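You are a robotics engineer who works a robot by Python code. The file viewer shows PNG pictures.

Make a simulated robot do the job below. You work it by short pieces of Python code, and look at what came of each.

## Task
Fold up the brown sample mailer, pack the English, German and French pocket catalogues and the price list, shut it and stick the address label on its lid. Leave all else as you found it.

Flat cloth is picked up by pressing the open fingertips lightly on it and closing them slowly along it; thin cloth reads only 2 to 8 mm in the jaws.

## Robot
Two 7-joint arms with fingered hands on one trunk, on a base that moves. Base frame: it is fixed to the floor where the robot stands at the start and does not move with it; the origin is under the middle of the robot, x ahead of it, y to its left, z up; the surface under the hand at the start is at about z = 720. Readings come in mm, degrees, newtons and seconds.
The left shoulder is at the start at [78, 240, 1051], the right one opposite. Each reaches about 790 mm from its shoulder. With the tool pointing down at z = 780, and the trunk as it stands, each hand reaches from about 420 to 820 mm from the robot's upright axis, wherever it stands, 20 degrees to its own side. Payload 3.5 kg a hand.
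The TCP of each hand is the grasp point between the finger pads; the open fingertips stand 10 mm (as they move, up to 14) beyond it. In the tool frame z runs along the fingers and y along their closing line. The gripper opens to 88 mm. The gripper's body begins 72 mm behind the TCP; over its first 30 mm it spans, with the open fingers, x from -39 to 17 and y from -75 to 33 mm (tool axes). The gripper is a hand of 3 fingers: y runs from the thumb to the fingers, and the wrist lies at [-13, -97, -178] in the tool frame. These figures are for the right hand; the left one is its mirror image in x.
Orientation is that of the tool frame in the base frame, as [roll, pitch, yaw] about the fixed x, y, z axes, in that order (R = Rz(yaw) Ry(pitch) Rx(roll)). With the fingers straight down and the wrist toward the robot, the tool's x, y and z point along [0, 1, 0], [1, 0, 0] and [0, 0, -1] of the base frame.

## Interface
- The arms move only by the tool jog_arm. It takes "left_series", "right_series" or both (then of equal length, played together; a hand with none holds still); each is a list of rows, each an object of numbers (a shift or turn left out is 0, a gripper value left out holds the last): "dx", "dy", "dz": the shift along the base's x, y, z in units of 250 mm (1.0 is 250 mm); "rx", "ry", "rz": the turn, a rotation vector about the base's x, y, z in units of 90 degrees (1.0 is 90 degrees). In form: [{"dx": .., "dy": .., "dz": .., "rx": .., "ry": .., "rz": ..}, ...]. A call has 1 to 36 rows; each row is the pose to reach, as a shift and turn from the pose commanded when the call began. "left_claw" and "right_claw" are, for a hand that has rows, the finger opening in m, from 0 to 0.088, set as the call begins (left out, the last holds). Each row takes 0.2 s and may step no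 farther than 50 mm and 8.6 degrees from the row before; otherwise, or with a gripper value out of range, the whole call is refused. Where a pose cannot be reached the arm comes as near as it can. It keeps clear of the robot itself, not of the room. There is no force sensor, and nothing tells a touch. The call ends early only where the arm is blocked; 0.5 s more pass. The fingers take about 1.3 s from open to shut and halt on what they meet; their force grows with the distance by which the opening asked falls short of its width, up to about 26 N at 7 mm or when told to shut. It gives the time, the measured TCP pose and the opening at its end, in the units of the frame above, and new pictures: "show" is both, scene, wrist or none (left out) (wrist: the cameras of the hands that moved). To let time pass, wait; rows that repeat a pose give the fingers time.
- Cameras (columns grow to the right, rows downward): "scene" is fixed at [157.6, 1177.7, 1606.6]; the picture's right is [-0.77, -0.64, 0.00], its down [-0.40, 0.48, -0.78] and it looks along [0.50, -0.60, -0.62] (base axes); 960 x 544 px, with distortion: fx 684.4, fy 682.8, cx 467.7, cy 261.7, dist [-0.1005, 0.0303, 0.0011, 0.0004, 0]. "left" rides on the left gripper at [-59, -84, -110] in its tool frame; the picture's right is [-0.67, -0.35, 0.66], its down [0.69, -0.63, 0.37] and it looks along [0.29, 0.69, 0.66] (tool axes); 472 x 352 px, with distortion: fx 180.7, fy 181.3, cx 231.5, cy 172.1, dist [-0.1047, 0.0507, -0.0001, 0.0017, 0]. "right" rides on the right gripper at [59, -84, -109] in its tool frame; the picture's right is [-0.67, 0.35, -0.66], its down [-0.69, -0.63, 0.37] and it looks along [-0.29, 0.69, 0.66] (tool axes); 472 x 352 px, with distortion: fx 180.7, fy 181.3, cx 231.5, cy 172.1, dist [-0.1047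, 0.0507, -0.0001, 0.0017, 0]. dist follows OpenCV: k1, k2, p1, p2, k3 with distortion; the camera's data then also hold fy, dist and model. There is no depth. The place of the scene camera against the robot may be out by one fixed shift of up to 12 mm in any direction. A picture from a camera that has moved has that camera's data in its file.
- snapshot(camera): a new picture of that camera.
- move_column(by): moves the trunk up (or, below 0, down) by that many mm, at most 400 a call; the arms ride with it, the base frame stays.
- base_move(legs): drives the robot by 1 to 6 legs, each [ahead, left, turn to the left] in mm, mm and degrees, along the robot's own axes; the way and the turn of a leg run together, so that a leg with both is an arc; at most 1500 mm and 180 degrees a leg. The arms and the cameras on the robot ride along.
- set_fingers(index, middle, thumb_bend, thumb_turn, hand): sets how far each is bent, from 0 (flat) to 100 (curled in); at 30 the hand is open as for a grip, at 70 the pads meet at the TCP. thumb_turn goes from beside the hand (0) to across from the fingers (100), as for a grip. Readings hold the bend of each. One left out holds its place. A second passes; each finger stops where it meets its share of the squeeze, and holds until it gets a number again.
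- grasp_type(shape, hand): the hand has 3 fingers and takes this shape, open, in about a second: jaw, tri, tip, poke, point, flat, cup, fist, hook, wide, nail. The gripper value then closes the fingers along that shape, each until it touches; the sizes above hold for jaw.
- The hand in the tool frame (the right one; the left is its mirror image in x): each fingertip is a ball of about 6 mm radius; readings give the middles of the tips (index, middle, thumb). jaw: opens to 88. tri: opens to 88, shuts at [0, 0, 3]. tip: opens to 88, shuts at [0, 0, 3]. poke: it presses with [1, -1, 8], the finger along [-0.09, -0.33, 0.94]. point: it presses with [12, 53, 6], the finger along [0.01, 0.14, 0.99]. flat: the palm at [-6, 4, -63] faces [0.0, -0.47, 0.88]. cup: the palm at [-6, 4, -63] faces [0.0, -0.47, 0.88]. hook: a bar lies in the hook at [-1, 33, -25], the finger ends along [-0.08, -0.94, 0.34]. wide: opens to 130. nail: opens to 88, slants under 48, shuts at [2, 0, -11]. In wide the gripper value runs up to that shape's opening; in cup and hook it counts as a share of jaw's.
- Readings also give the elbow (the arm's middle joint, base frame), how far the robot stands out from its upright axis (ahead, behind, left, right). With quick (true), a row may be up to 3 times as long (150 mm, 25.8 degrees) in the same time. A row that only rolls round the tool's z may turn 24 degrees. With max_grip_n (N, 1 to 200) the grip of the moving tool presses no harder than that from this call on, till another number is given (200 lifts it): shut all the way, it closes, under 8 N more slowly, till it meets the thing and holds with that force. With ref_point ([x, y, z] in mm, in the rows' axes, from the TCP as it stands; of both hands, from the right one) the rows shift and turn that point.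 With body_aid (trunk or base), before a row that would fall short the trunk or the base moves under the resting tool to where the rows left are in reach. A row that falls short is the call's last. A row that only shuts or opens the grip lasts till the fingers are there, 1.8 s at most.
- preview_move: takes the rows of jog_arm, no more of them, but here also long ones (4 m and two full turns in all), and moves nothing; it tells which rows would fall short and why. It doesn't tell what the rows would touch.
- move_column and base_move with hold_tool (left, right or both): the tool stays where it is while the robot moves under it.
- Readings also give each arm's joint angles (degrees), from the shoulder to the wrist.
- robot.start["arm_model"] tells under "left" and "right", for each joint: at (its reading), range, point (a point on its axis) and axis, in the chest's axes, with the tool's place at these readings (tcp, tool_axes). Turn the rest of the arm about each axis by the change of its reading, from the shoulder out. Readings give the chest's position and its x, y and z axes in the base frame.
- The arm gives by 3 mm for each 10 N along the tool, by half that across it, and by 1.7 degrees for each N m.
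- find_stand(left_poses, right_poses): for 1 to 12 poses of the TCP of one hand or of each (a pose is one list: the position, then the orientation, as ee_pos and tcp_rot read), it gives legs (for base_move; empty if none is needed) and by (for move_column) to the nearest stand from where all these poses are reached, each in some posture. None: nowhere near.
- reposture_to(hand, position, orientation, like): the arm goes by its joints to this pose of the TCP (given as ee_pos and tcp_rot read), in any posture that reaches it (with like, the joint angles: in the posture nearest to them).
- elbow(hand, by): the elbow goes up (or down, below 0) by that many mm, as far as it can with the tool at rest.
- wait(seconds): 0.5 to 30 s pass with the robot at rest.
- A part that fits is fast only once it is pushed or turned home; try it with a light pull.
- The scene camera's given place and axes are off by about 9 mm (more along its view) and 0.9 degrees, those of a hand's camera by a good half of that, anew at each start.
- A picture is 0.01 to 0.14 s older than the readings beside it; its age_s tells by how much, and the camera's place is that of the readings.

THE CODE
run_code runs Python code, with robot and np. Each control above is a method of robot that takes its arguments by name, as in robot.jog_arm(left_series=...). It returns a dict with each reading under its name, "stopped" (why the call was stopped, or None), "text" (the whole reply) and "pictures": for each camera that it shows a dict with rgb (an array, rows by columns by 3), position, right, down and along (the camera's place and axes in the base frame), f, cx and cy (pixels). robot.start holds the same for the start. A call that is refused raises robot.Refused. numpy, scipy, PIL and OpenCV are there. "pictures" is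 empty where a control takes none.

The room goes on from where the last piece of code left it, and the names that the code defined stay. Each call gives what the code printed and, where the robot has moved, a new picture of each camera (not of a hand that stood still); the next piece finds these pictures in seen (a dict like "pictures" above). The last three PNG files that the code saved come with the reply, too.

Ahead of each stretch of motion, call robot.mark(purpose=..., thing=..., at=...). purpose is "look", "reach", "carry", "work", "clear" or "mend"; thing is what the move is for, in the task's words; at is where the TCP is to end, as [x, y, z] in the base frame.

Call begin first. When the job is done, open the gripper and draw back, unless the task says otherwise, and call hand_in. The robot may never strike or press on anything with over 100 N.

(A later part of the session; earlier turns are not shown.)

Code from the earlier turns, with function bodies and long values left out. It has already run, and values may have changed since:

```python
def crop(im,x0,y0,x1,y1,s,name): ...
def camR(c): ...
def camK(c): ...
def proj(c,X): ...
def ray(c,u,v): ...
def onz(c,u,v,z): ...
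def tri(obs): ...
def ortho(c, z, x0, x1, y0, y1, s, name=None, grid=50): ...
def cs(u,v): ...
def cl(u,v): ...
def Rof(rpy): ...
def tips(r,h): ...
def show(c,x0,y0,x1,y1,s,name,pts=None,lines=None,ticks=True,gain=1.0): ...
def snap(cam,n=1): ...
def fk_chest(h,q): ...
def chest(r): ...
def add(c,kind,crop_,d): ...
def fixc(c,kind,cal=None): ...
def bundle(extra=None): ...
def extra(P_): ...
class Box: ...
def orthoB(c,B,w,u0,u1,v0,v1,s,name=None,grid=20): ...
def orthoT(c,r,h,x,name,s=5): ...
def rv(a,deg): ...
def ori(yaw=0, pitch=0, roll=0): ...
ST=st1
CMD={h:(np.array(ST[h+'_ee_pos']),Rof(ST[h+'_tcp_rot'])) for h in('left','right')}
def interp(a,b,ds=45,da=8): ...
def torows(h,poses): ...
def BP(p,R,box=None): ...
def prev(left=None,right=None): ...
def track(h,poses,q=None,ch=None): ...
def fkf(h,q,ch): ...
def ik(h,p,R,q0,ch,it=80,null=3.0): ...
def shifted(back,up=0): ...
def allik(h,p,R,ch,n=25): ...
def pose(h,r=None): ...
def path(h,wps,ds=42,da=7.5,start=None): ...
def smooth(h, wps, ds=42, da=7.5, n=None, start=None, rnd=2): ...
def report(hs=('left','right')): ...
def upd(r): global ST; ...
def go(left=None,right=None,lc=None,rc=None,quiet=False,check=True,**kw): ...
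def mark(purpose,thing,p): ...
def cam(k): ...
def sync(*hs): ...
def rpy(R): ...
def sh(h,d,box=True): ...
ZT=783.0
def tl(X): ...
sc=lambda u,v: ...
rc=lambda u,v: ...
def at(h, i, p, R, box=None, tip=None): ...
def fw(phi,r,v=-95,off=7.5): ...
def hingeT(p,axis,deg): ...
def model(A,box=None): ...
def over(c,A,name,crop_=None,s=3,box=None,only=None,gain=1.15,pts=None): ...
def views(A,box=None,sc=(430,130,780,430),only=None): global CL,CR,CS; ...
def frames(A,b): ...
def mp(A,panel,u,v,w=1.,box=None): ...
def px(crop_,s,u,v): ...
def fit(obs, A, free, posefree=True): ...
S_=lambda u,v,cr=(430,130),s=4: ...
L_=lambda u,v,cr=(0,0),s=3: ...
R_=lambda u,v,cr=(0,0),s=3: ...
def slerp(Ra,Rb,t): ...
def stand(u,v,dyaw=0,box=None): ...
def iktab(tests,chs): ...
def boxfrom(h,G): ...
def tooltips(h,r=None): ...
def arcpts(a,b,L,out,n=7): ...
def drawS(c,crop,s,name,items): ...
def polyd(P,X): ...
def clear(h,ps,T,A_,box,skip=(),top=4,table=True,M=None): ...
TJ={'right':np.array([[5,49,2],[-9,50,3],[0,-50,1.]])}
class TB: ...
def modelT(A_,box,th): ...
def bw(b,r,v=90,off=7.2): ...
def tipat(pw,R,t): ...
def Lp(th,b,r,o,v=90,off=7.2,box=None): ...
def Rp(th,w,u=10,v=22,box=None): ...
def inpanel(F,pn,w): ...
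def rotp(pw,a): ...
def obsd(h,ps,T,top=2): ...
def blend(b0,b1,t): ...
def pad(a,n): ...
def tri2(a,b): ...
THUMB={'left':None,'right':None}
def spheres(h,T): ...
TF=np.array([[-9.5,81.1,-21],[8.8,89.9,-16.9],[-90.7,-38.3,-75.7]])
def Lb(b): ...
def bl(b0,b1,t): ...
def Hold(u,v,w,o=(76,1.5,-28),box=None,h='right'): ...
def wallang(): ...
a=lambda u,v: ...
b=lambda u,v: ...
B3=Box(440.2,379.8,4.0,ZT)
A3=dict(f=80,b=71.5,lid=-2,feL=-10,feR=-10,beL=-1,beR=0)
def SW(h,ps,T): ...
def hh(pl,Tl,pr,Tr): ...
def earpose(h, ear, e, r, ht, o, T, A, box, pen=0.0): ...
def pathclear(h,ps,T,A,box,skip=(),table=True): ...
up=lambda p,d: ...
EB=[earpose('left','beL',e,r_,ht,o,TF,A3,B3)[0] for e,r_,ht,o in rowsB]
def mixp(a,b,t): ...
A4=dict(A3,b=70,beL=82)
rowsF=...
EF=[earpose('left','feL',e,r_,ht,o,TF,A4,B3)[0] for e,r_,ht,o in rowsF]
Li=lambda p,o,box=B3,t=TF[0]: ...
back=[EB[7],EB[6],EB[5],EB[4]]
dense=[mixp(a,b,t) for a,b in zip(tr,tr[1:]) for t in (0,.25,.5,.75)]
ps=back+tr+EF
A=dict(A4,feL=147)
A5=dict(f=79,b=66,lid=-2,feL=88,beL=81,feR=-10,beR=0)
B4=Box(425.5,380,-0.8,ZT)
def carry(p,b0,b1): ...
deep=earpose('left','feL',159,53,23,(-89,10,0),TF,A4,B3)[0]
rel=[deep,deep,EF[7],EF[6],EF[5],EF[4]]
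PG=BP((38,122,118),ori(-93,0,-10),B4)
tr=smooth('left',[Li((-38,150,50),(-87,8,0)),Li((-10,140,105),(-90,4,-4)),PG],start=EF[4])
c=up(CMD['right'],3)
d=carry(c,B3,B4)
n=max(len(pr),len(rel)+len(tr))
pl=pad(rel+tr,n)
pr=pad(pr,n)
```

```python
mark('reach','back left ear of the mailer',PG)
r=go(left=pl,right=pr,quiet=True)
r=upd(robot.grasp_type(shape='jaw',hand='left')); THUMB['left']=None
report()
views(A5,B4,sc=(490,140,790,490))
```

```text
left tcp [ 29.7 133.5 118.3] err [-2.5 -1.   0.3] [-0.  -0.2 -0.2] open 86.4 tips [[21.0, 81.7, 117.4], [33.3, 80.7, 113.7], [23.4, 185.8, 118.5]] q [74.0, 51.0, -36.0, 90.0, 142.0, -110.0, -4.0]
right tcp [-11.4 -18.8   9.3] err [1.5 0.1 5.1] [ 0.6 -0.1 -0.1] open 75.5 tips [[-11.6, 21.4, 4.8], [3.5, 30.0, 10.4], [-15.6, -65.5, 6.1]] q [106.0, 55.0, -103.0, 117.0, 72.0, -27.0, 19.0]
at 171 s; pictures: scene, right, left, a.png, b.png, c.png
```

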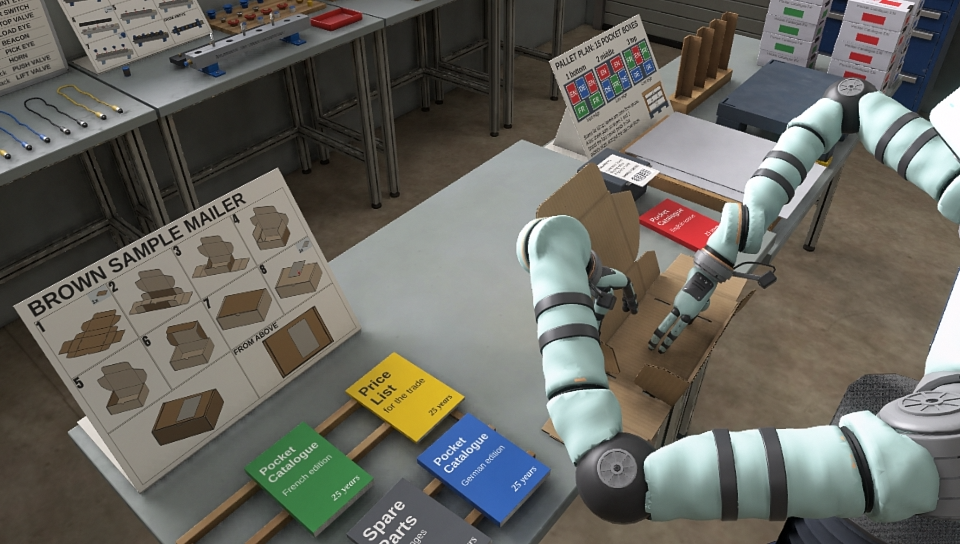

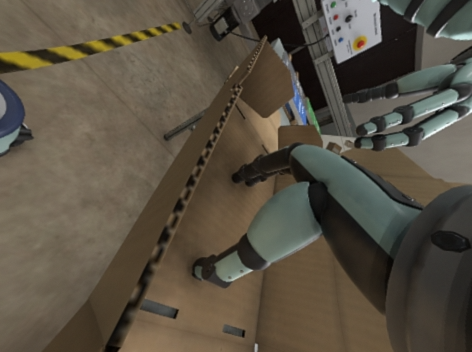

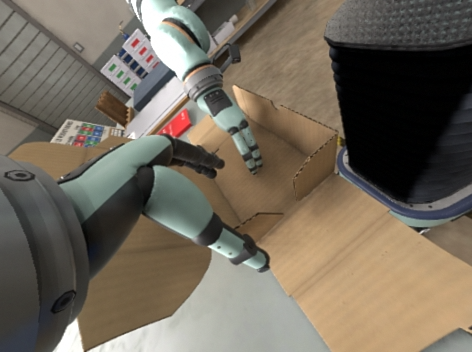

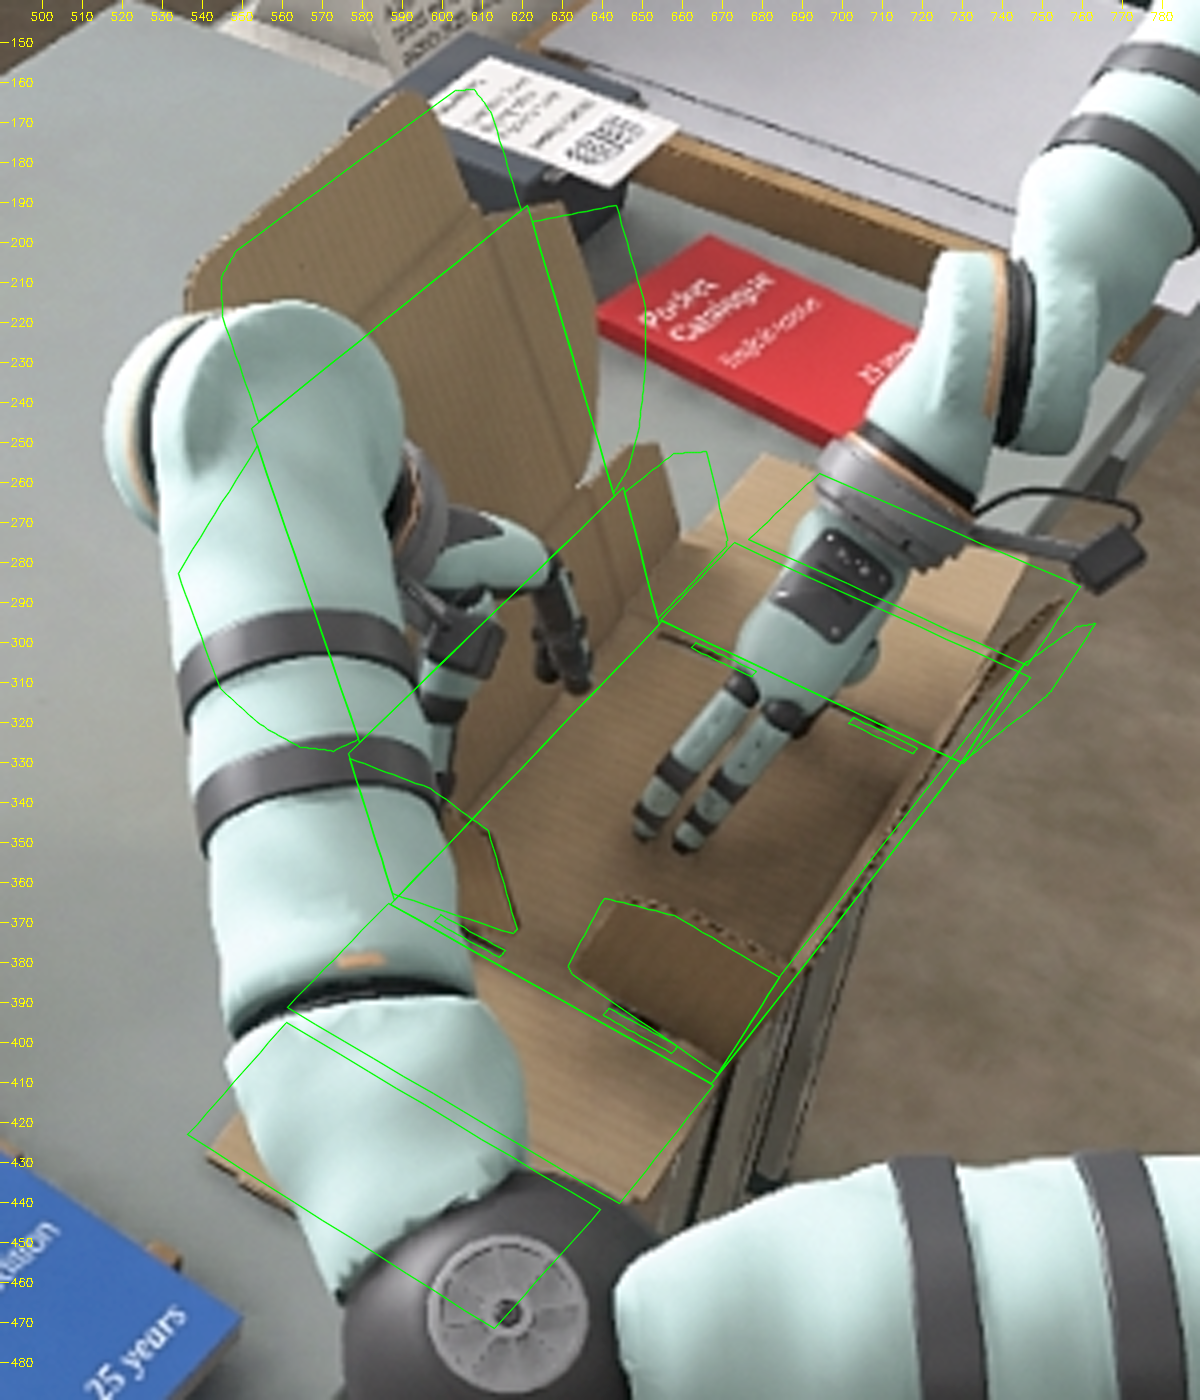

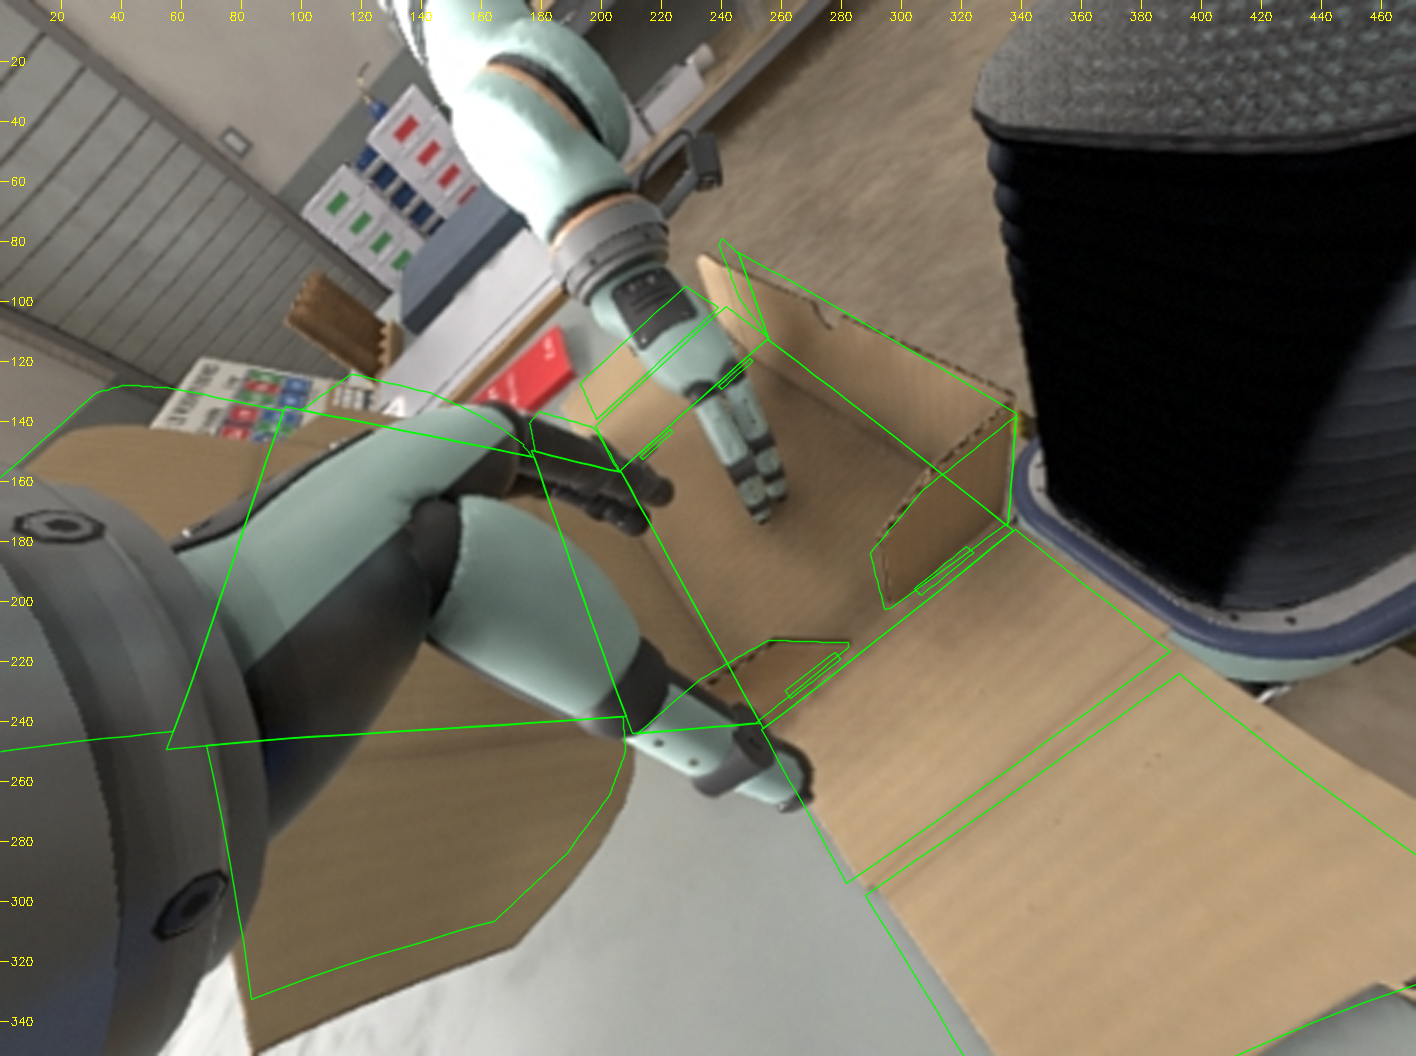

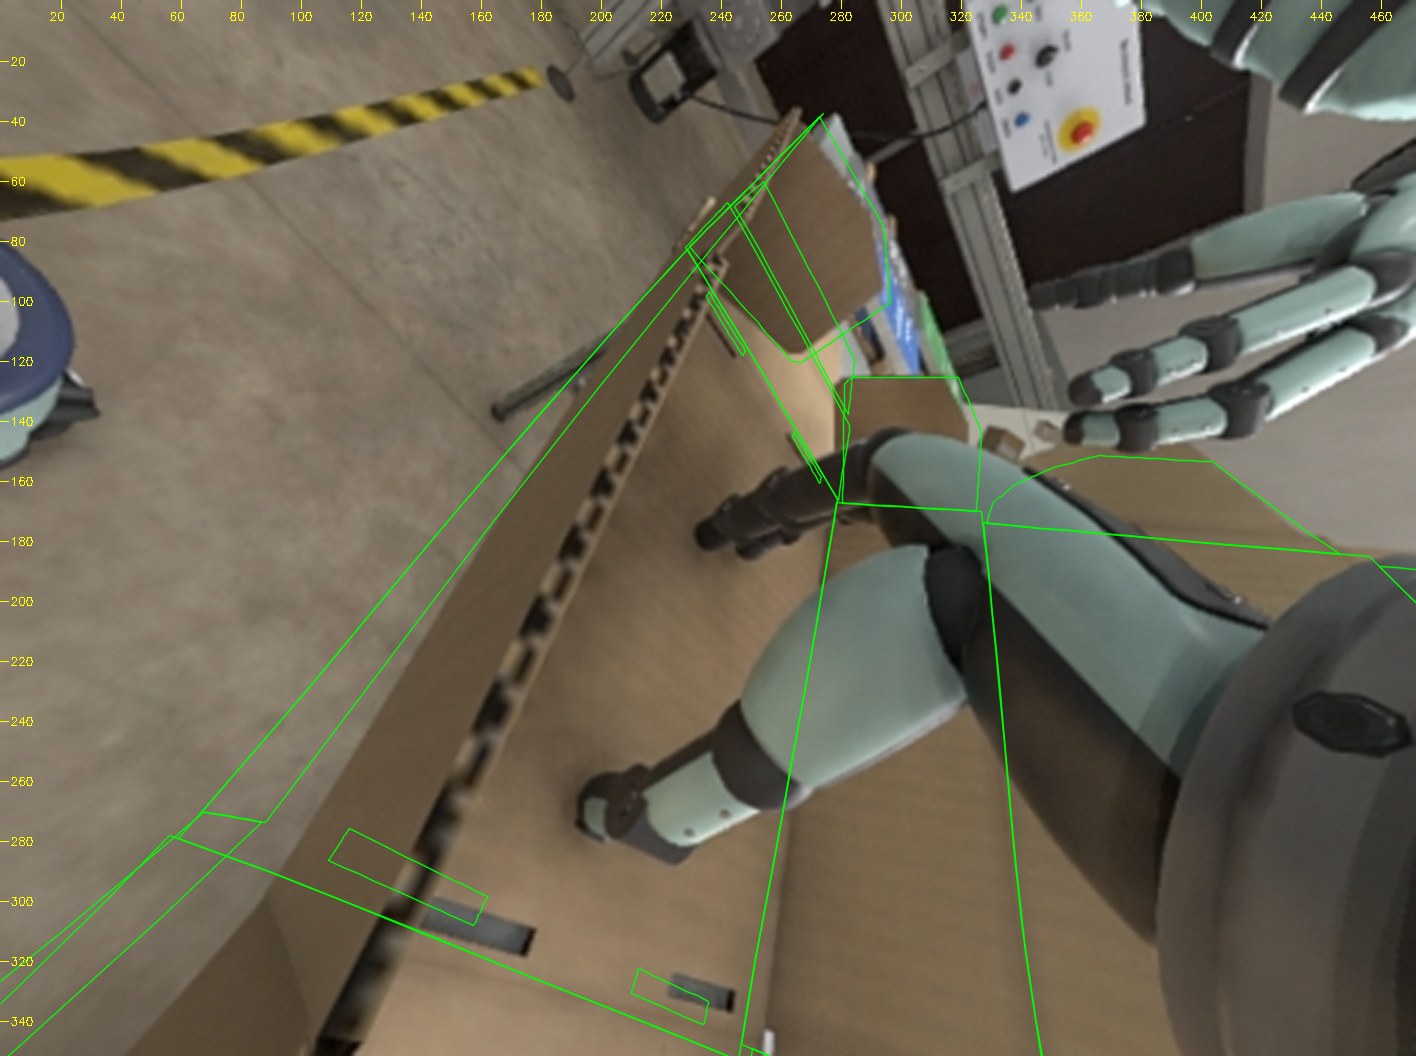

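```python
s=lambda u,v:S_(u,v,(490,140),4)
obs=[(*s(207,1156),'base',(65,252.5)),(*s(763,454),'base',(65,-252.5)),(*s(630,634),'base',(52.5,-104)),(*s(562,203),'lfR',(251,-159)),(*s(474,203),'lid',(278.5,-99)),
(*s(659,444),'beR',(122,-174)),(*s(578,487),'b',(140.5,-99)),(*s(797,970),'f',(-139.5,107)),(*s(612,900),'feL',(-121,174)),
(*R_(530,942),'base',(-23,-104)),(*R_(735,1001),'base',(52.5,-104)),(*R_(672,983),'base',(23,-104)),
(*L_(1013,396),'f',(-139.5,107)),(*L_(846,644),'beL',(122,174)),(*L_(252,1050),'lfL',(251,159)),(*L_(513,946),'lfL',(202,159)),(*L_(868,548),'feL',(-121,174)),(*L_(1370,965),'base',(-23,253),(23,253))][:-1]
A6,B5=fit(obs,A5,['b','lid','beL','feL','f'])
views(A6,B5,sc=(490,140,790,490))
```

```text
shift [ 0.5 13.1  3.6] pose [433.5 380.1 783. ] 3.6 {'b': np.float64(69.2), 'lid': np.float64(-7.6), 'beL': np.float64(67.8), 'feL': np.float64(86.1), 'f': np.float64(76.2)} res [ 0.7  1.  11.1  0.8  1.6  2.   2.6  0.7  1.   2.2  2.4  2.   2.1 17.3  2.   0.9  3.3]
at 174 s; pictures: a.png, b.png, c.png
```

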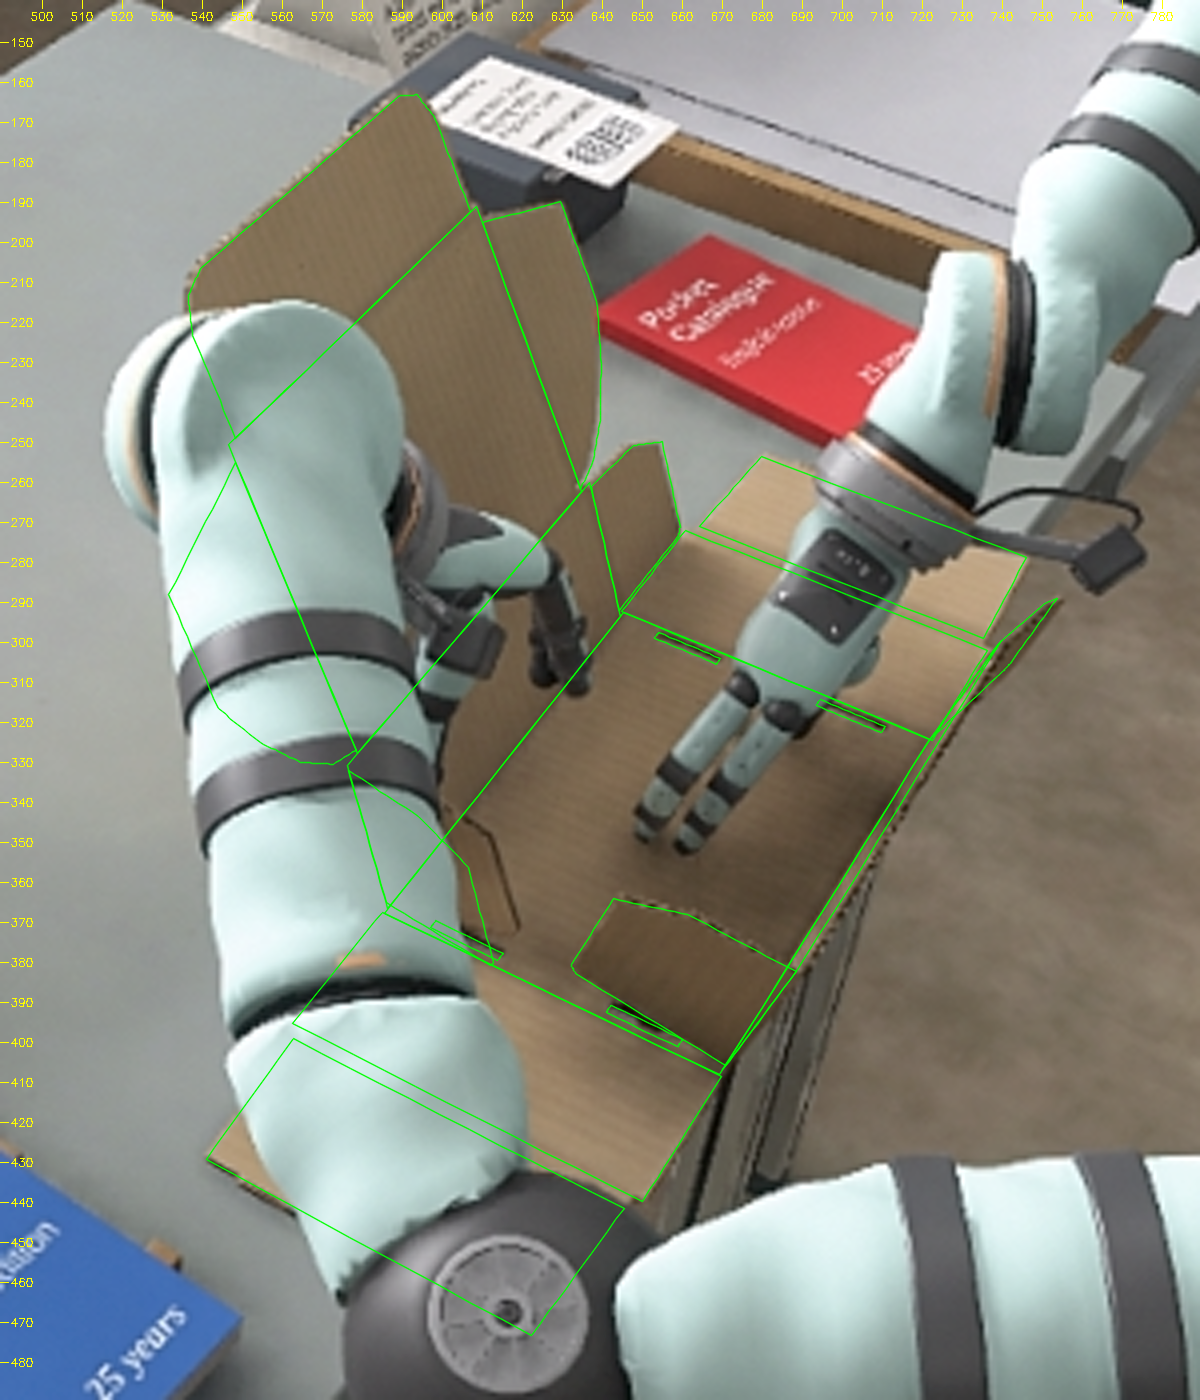

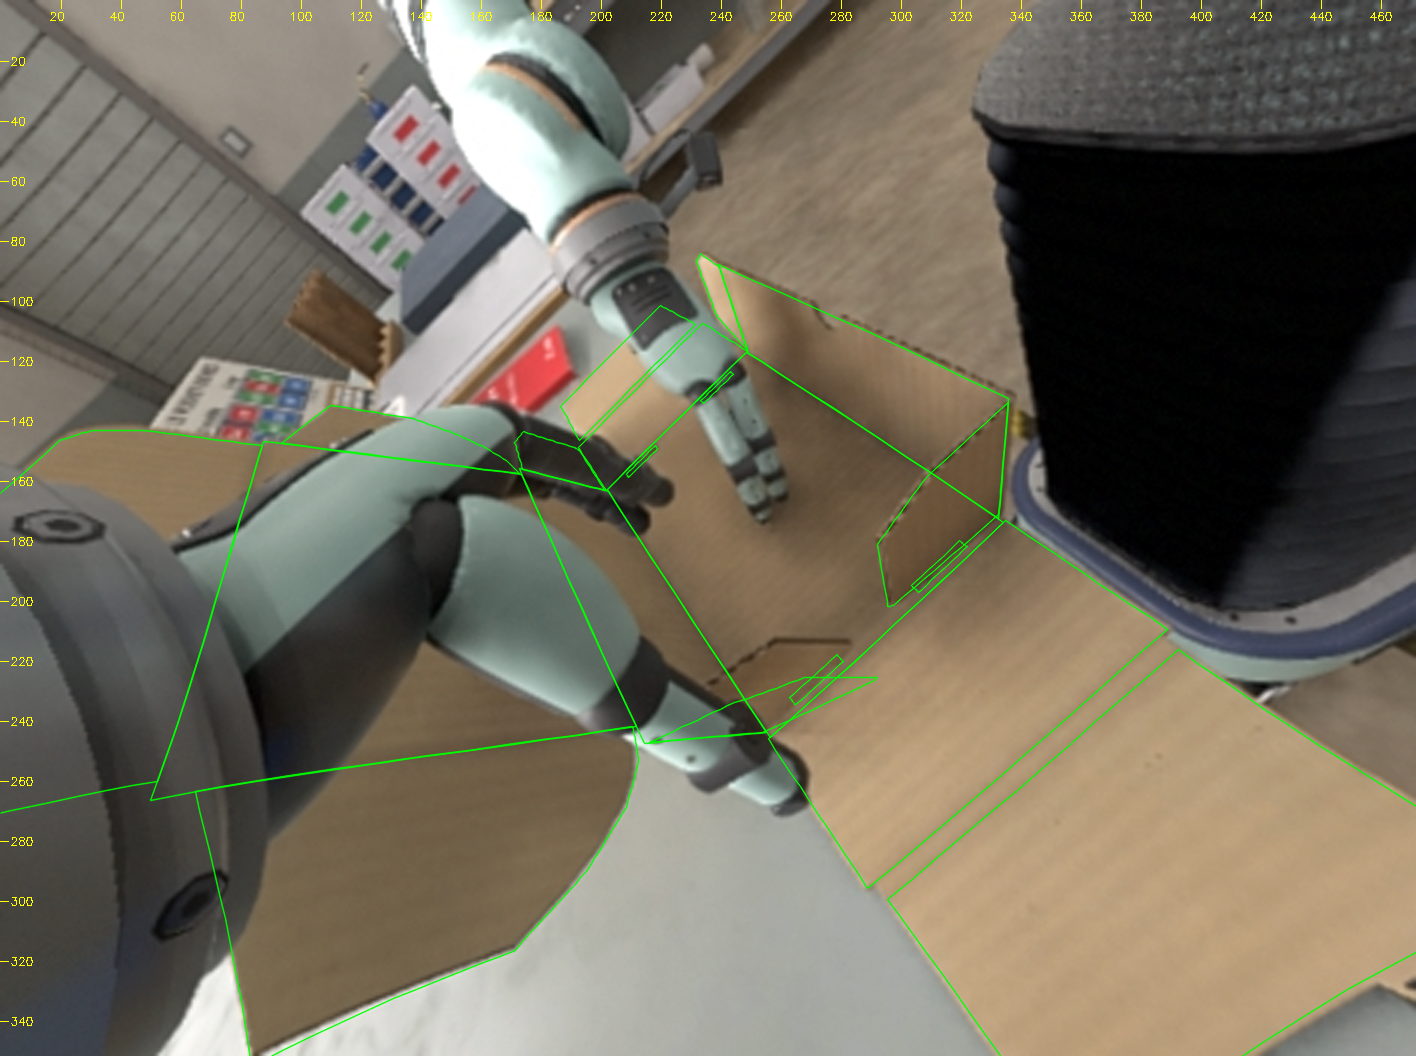

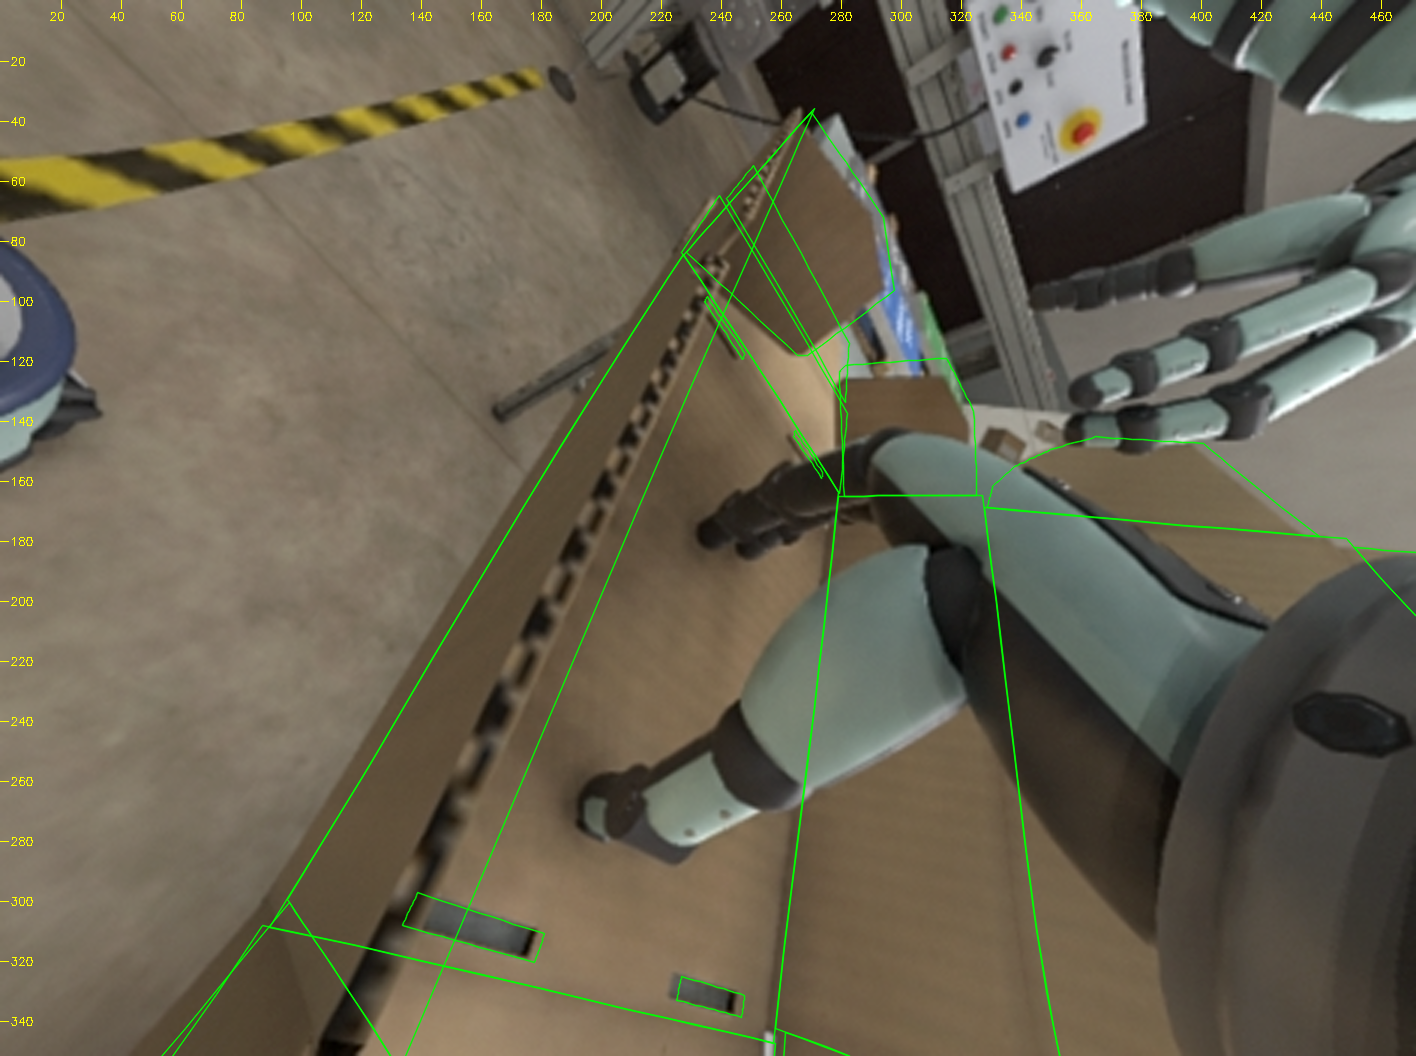

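```python
obs2=[o for i,o in enumerate(obs) if i not in(2,13)]+[(*L_(770,641),'beL',(122,174)),(*L_(849,642),'beL',(75,174)),(*s(490,833),'beL',(122,174)),(*s(520,931),'beL',(75,174)),(*R_(945,377),'beL',(122,174))]
A6,B5=fit(obs2,A5,['b','lid','beL','feL','f'])
def earpinch(A,box,ht=9.5,r=48,rr=7,back=0.):
    # left hand astride the back left ear: thumb outside, fingers inside
    F=frames(A,box)['beL']; z=-F[:3,0]; y=F[:3,2]; R=np.column_stack([np.cross(y,z),y,z])
    R=R@rv([0,1,0],rr)
    return ((F@[71+ht,107+r,1,1])[:3]-R@np.array([0,0,3.+back]),R)
def TJo(h,w):
    T=TJ[h].astype(float).copy(); T[:2,1]+=(w-86)/2; T[2,1]-=(w-86)/2; T[:,2]=3+ 1.5*np.sin(np.pi*min(w,80)/88); return T
q=ST['left_joint angles']
for rr in(7,-7):
 for b,e in((A6['b'],A6['beL']),(80,95),(90,120),(92,135)):
    A=dict(A6,b=b,beL=e,lid=-3);p=earpinch(A,B5,rr=rr)
    q,er,_=ik('left',*p,q,chest(ST))
    print(rr,round(b),round(e),B5.L(p[0]).round(1),(B5.R.T@p[1][:,2]).round(2),round(er,1),q.round(),clear('left',p,TJo('left',2),A,B5,skip=('beL',),top=4,table=False),hh(p,TJo('left',2),pose('right'),TJ['right']))
```

```text
shift [-0.1 12.8  3.4] pose [432.9 379.8 783. ] 3.4 {'b': np.float64(65.9), 'lid': np.float64(-3.2), 'beL': np.float64(81.4), 'feL': np.float64(86.0), 'f': np.float64(76.3)} res [0.5 1.5 0.9 1.6 1.2 1.6 0.6 1.  1.3 1.9 1.3 2.  1.7 1.2 3.2 0.8 1.9 0.4 1.1 5.3]
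7 66 81 [ 32.4 114.2  31.9] [-0.3  -0.02 -0.96] 0.1 [  67.   47.  -41.   82.  140. -104.  -15.] [(18.8, 'base', 'mid7'), (18.8, 'lfL', 'fl2'), (19.3, 'oL', 'mid7'), (27.5, 'feL', 'idx7')] (64.9, 'mid4', 'mid4')
7 80 95 [ 25.7 102.8  21.7] [-0.05  0.01 -1.  ] 0.1 [ 64.  55. -45. 103. 114. -79.  -7.] [(10.0, 'base', 'mid7'), (10.7, 'oL', 'th7'), (25.1, 'feL', 'th6'), (30.7, 'lfL', 'fl2')] (50.9, 'idx3', 'mid4')
7 90 120 [29.1 82.8 13.5] [ 0.11  0.06 -0.99] 0.0 [ 68.  58. -56. 117.  77. -69.  34.] [(1.8, 'base', 'idx7'), (12.5, 'b', 'mid3'), (14.1, 'lid', 'mid1'), (15.2, 'feL', 'th1')] (36.2, 'idx2', 'mid4')
7 92 135 [36.4 72.8 12.3] [ 0.12  0.09 -0.99] 0.1 [ 69.  54. -58. 119.  66. -79.  59.] [(-1.3, 'b', 'mid2'), (0.6, 'base', 'idx7'), (0.7, 'lid', 'mid1'), (25.3, 'oL', 'th7')] (40.2, 'idx4', 'mid5')
-7 66 81 [ 33.1 114.1  31.6] [-0.52  0.02 -0.86] 0.2 [  72.   41.  -44.   67.  154. -119.   -7.] [(-11.5, 'lfL', 'fl2'), (15.0, 'lid', 'palm'), (16.8, 'base', 'mid7'), (17.4, 'oL', 'mid7')] (66.0, 'mid4', 'mid5')
-7 80 95 [ 26.4 102.8  21.5] [-0.29 -0.01 -0.96] 0.1 [ 65.  49. -42.  90. 128. -93.  -4.] [(-1.6, 'lfL', 'fl2'), (7.8, 'base', 'mid7'), (10.7, 'oL', 'th7'), (13.3, 'lid', 'palm')] (55.6, 'mid4', 'mid5')
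-7 90 120 [29.7 83.2 13.5] [-0.11 -0.06 -0.99] 0.0 [ 65.  57. -50. 109.  95. -67.  24.] [(1.3, 'base', 'mid7'), (2.1, 'b', 'mid1'), (2.2, 'lid', 'mid0'), (9.8, 'lfL', 'palm')] (43.8, 'idx4', 'mid5')
-7 92 135 [36.9 73.3 12.3] [-0.05 -0.09 -0.99] 0.0 [ 66.  56. -54. 114.  78. -67.  49.] [(-8.7, 'b', 'mid1'), (-8.6, 'lid', 'mid0'), (0.5, 'base', 'mid7'), (7.7, 'lfL', 'palm')] (44.9, 'idx6', 'mid6')
at 174 s; pictures: none, as the robot has not moved
```

```python
def earpinch(A,box,ht=9.5,r=51,rr=8,pit=7,back=0.):
    F=frames(A,box)['beL']; z=-F[:3,0]; y=F[:3,2]; R=np.column_stack([np.cross(y,z),y,z])
    R=R@rv([0,1,0],rr)@rv([-1,0,0],pit)
    return ((F@[71+ht,107+r,1,1])[:3]-R@np.array([0,0,3.+back]),R)
q=ST['left_joint angles']
for b,e in((A6['b'],A6['beL']),(80,95),(90,115),(92,130)):
    A=dict(A6,b=b,beL=e,lid=-3);p=earpinch(A,B5)
    q,er,_=ik('left',*p,q,chest(ST))
    print(round(b),round(e),B5.L(p[0]).round(1),(B5.R.T@p[1][:,2]).round(2),round(er,1),q.round(),clear('left',p,TJo('left',2),A,B5,skip=('beL',),top=4,table=False),hh(p,TJo('left',2),pose('right'),TJ['right']))
G=earpinch(A6,B5); G0=earpinch(A6,B5,back=62)
pl=smooth('left',[G0,G],n=7)
print([B5.L(p[0]).round().tolist() for p in pl],pathclear('left',pl,TJo('left',40),A6,B5,table=False),min(hh(p,TJo('left',40),pose('right'),TJ['right']) for p in pl))
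mark('reach','back left ear of the mailer',G)
r=go(left=pl,lc=36,max_grip_n=200)
views(A6,B5,sc=(490,140,790,490))
```

```text
66 81 [ 29.7 115.   33.1] [-0.29 -0.14 -0.95] 0.1 [  62.   46.  -34.   83.  140. -103.  -17.] [(20.7, 'oL', 'th7'), (21.1, 'base', 'mid7'), (25.5, 'feL', 'idx7'), (25.6, 'lfL', 'flange')] (67.7, 'mid4', 'mid4')
80 95 [ 22.7 102.9  22.2] [-0.02 -0.11 -0.99] 0.1 [ 57.  54. -38. 104. 114. -76. -12.] [(10.2, 'base', 'th7'), (10.2, 'oL', 'th7'), (21.8, 'feL', 'th6'), (34.4, 'b', 'mid7')] (53.4, 'mid3', 'mid4')
90 115 [24.2 85.6 13.4] [ 0.18 -0.05 -0.98] 0.0 [ 60.  60. -51. 119.  75. -59.  22.] [(1.4, 'base', 'th7'), (4.1, 'feL', 'th1'), (12.2, 'oL', 'th7'), (22.3, 'b', 'mid3')] (36.1, 'idx3', 'mid4')
92 130 [31.  74.2 12.1] [ 0.22 -0.   -0.98] 0.2 [ 59.  54. -51. 122.  59. -71.  48.] [(-0.1, 'base', 'th7'), (9.6, 'b', 'mid3'), (11.9, 'feL', 'th1'), (12.6, 'lid', 'mid1')] (34.2, 'idx3', 'mid4')
[[41.0, 120.0, 113.0], [43.0, 122.0, 106.0], [45.0, 122.0, 96.0], [43.0, 121.0, 79.0], [38.0, 119.0, 60.0], [33.0, 116.0, 42.0], [30.0, 115.0, 33.0]] ((13.1, 'beL', 'palm'), 6) (56.6, 'mid5', 'mid4')
left tcp [ 22.4 129.7  33.2] err [-0.4  0.4  0.1] [-0.2 -0.   0. ] open 35.7 tips [[15.7, 106.1, 35.5], [29.4, 104.7, 32.3], [22.6, 153.9, 26.3]] q [61.0, 45.0, -32.0, 84.0, 140.0, -104.0, -16.0]
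at 176 s; pictures: scene, left, a.png, b.png, c.png
```

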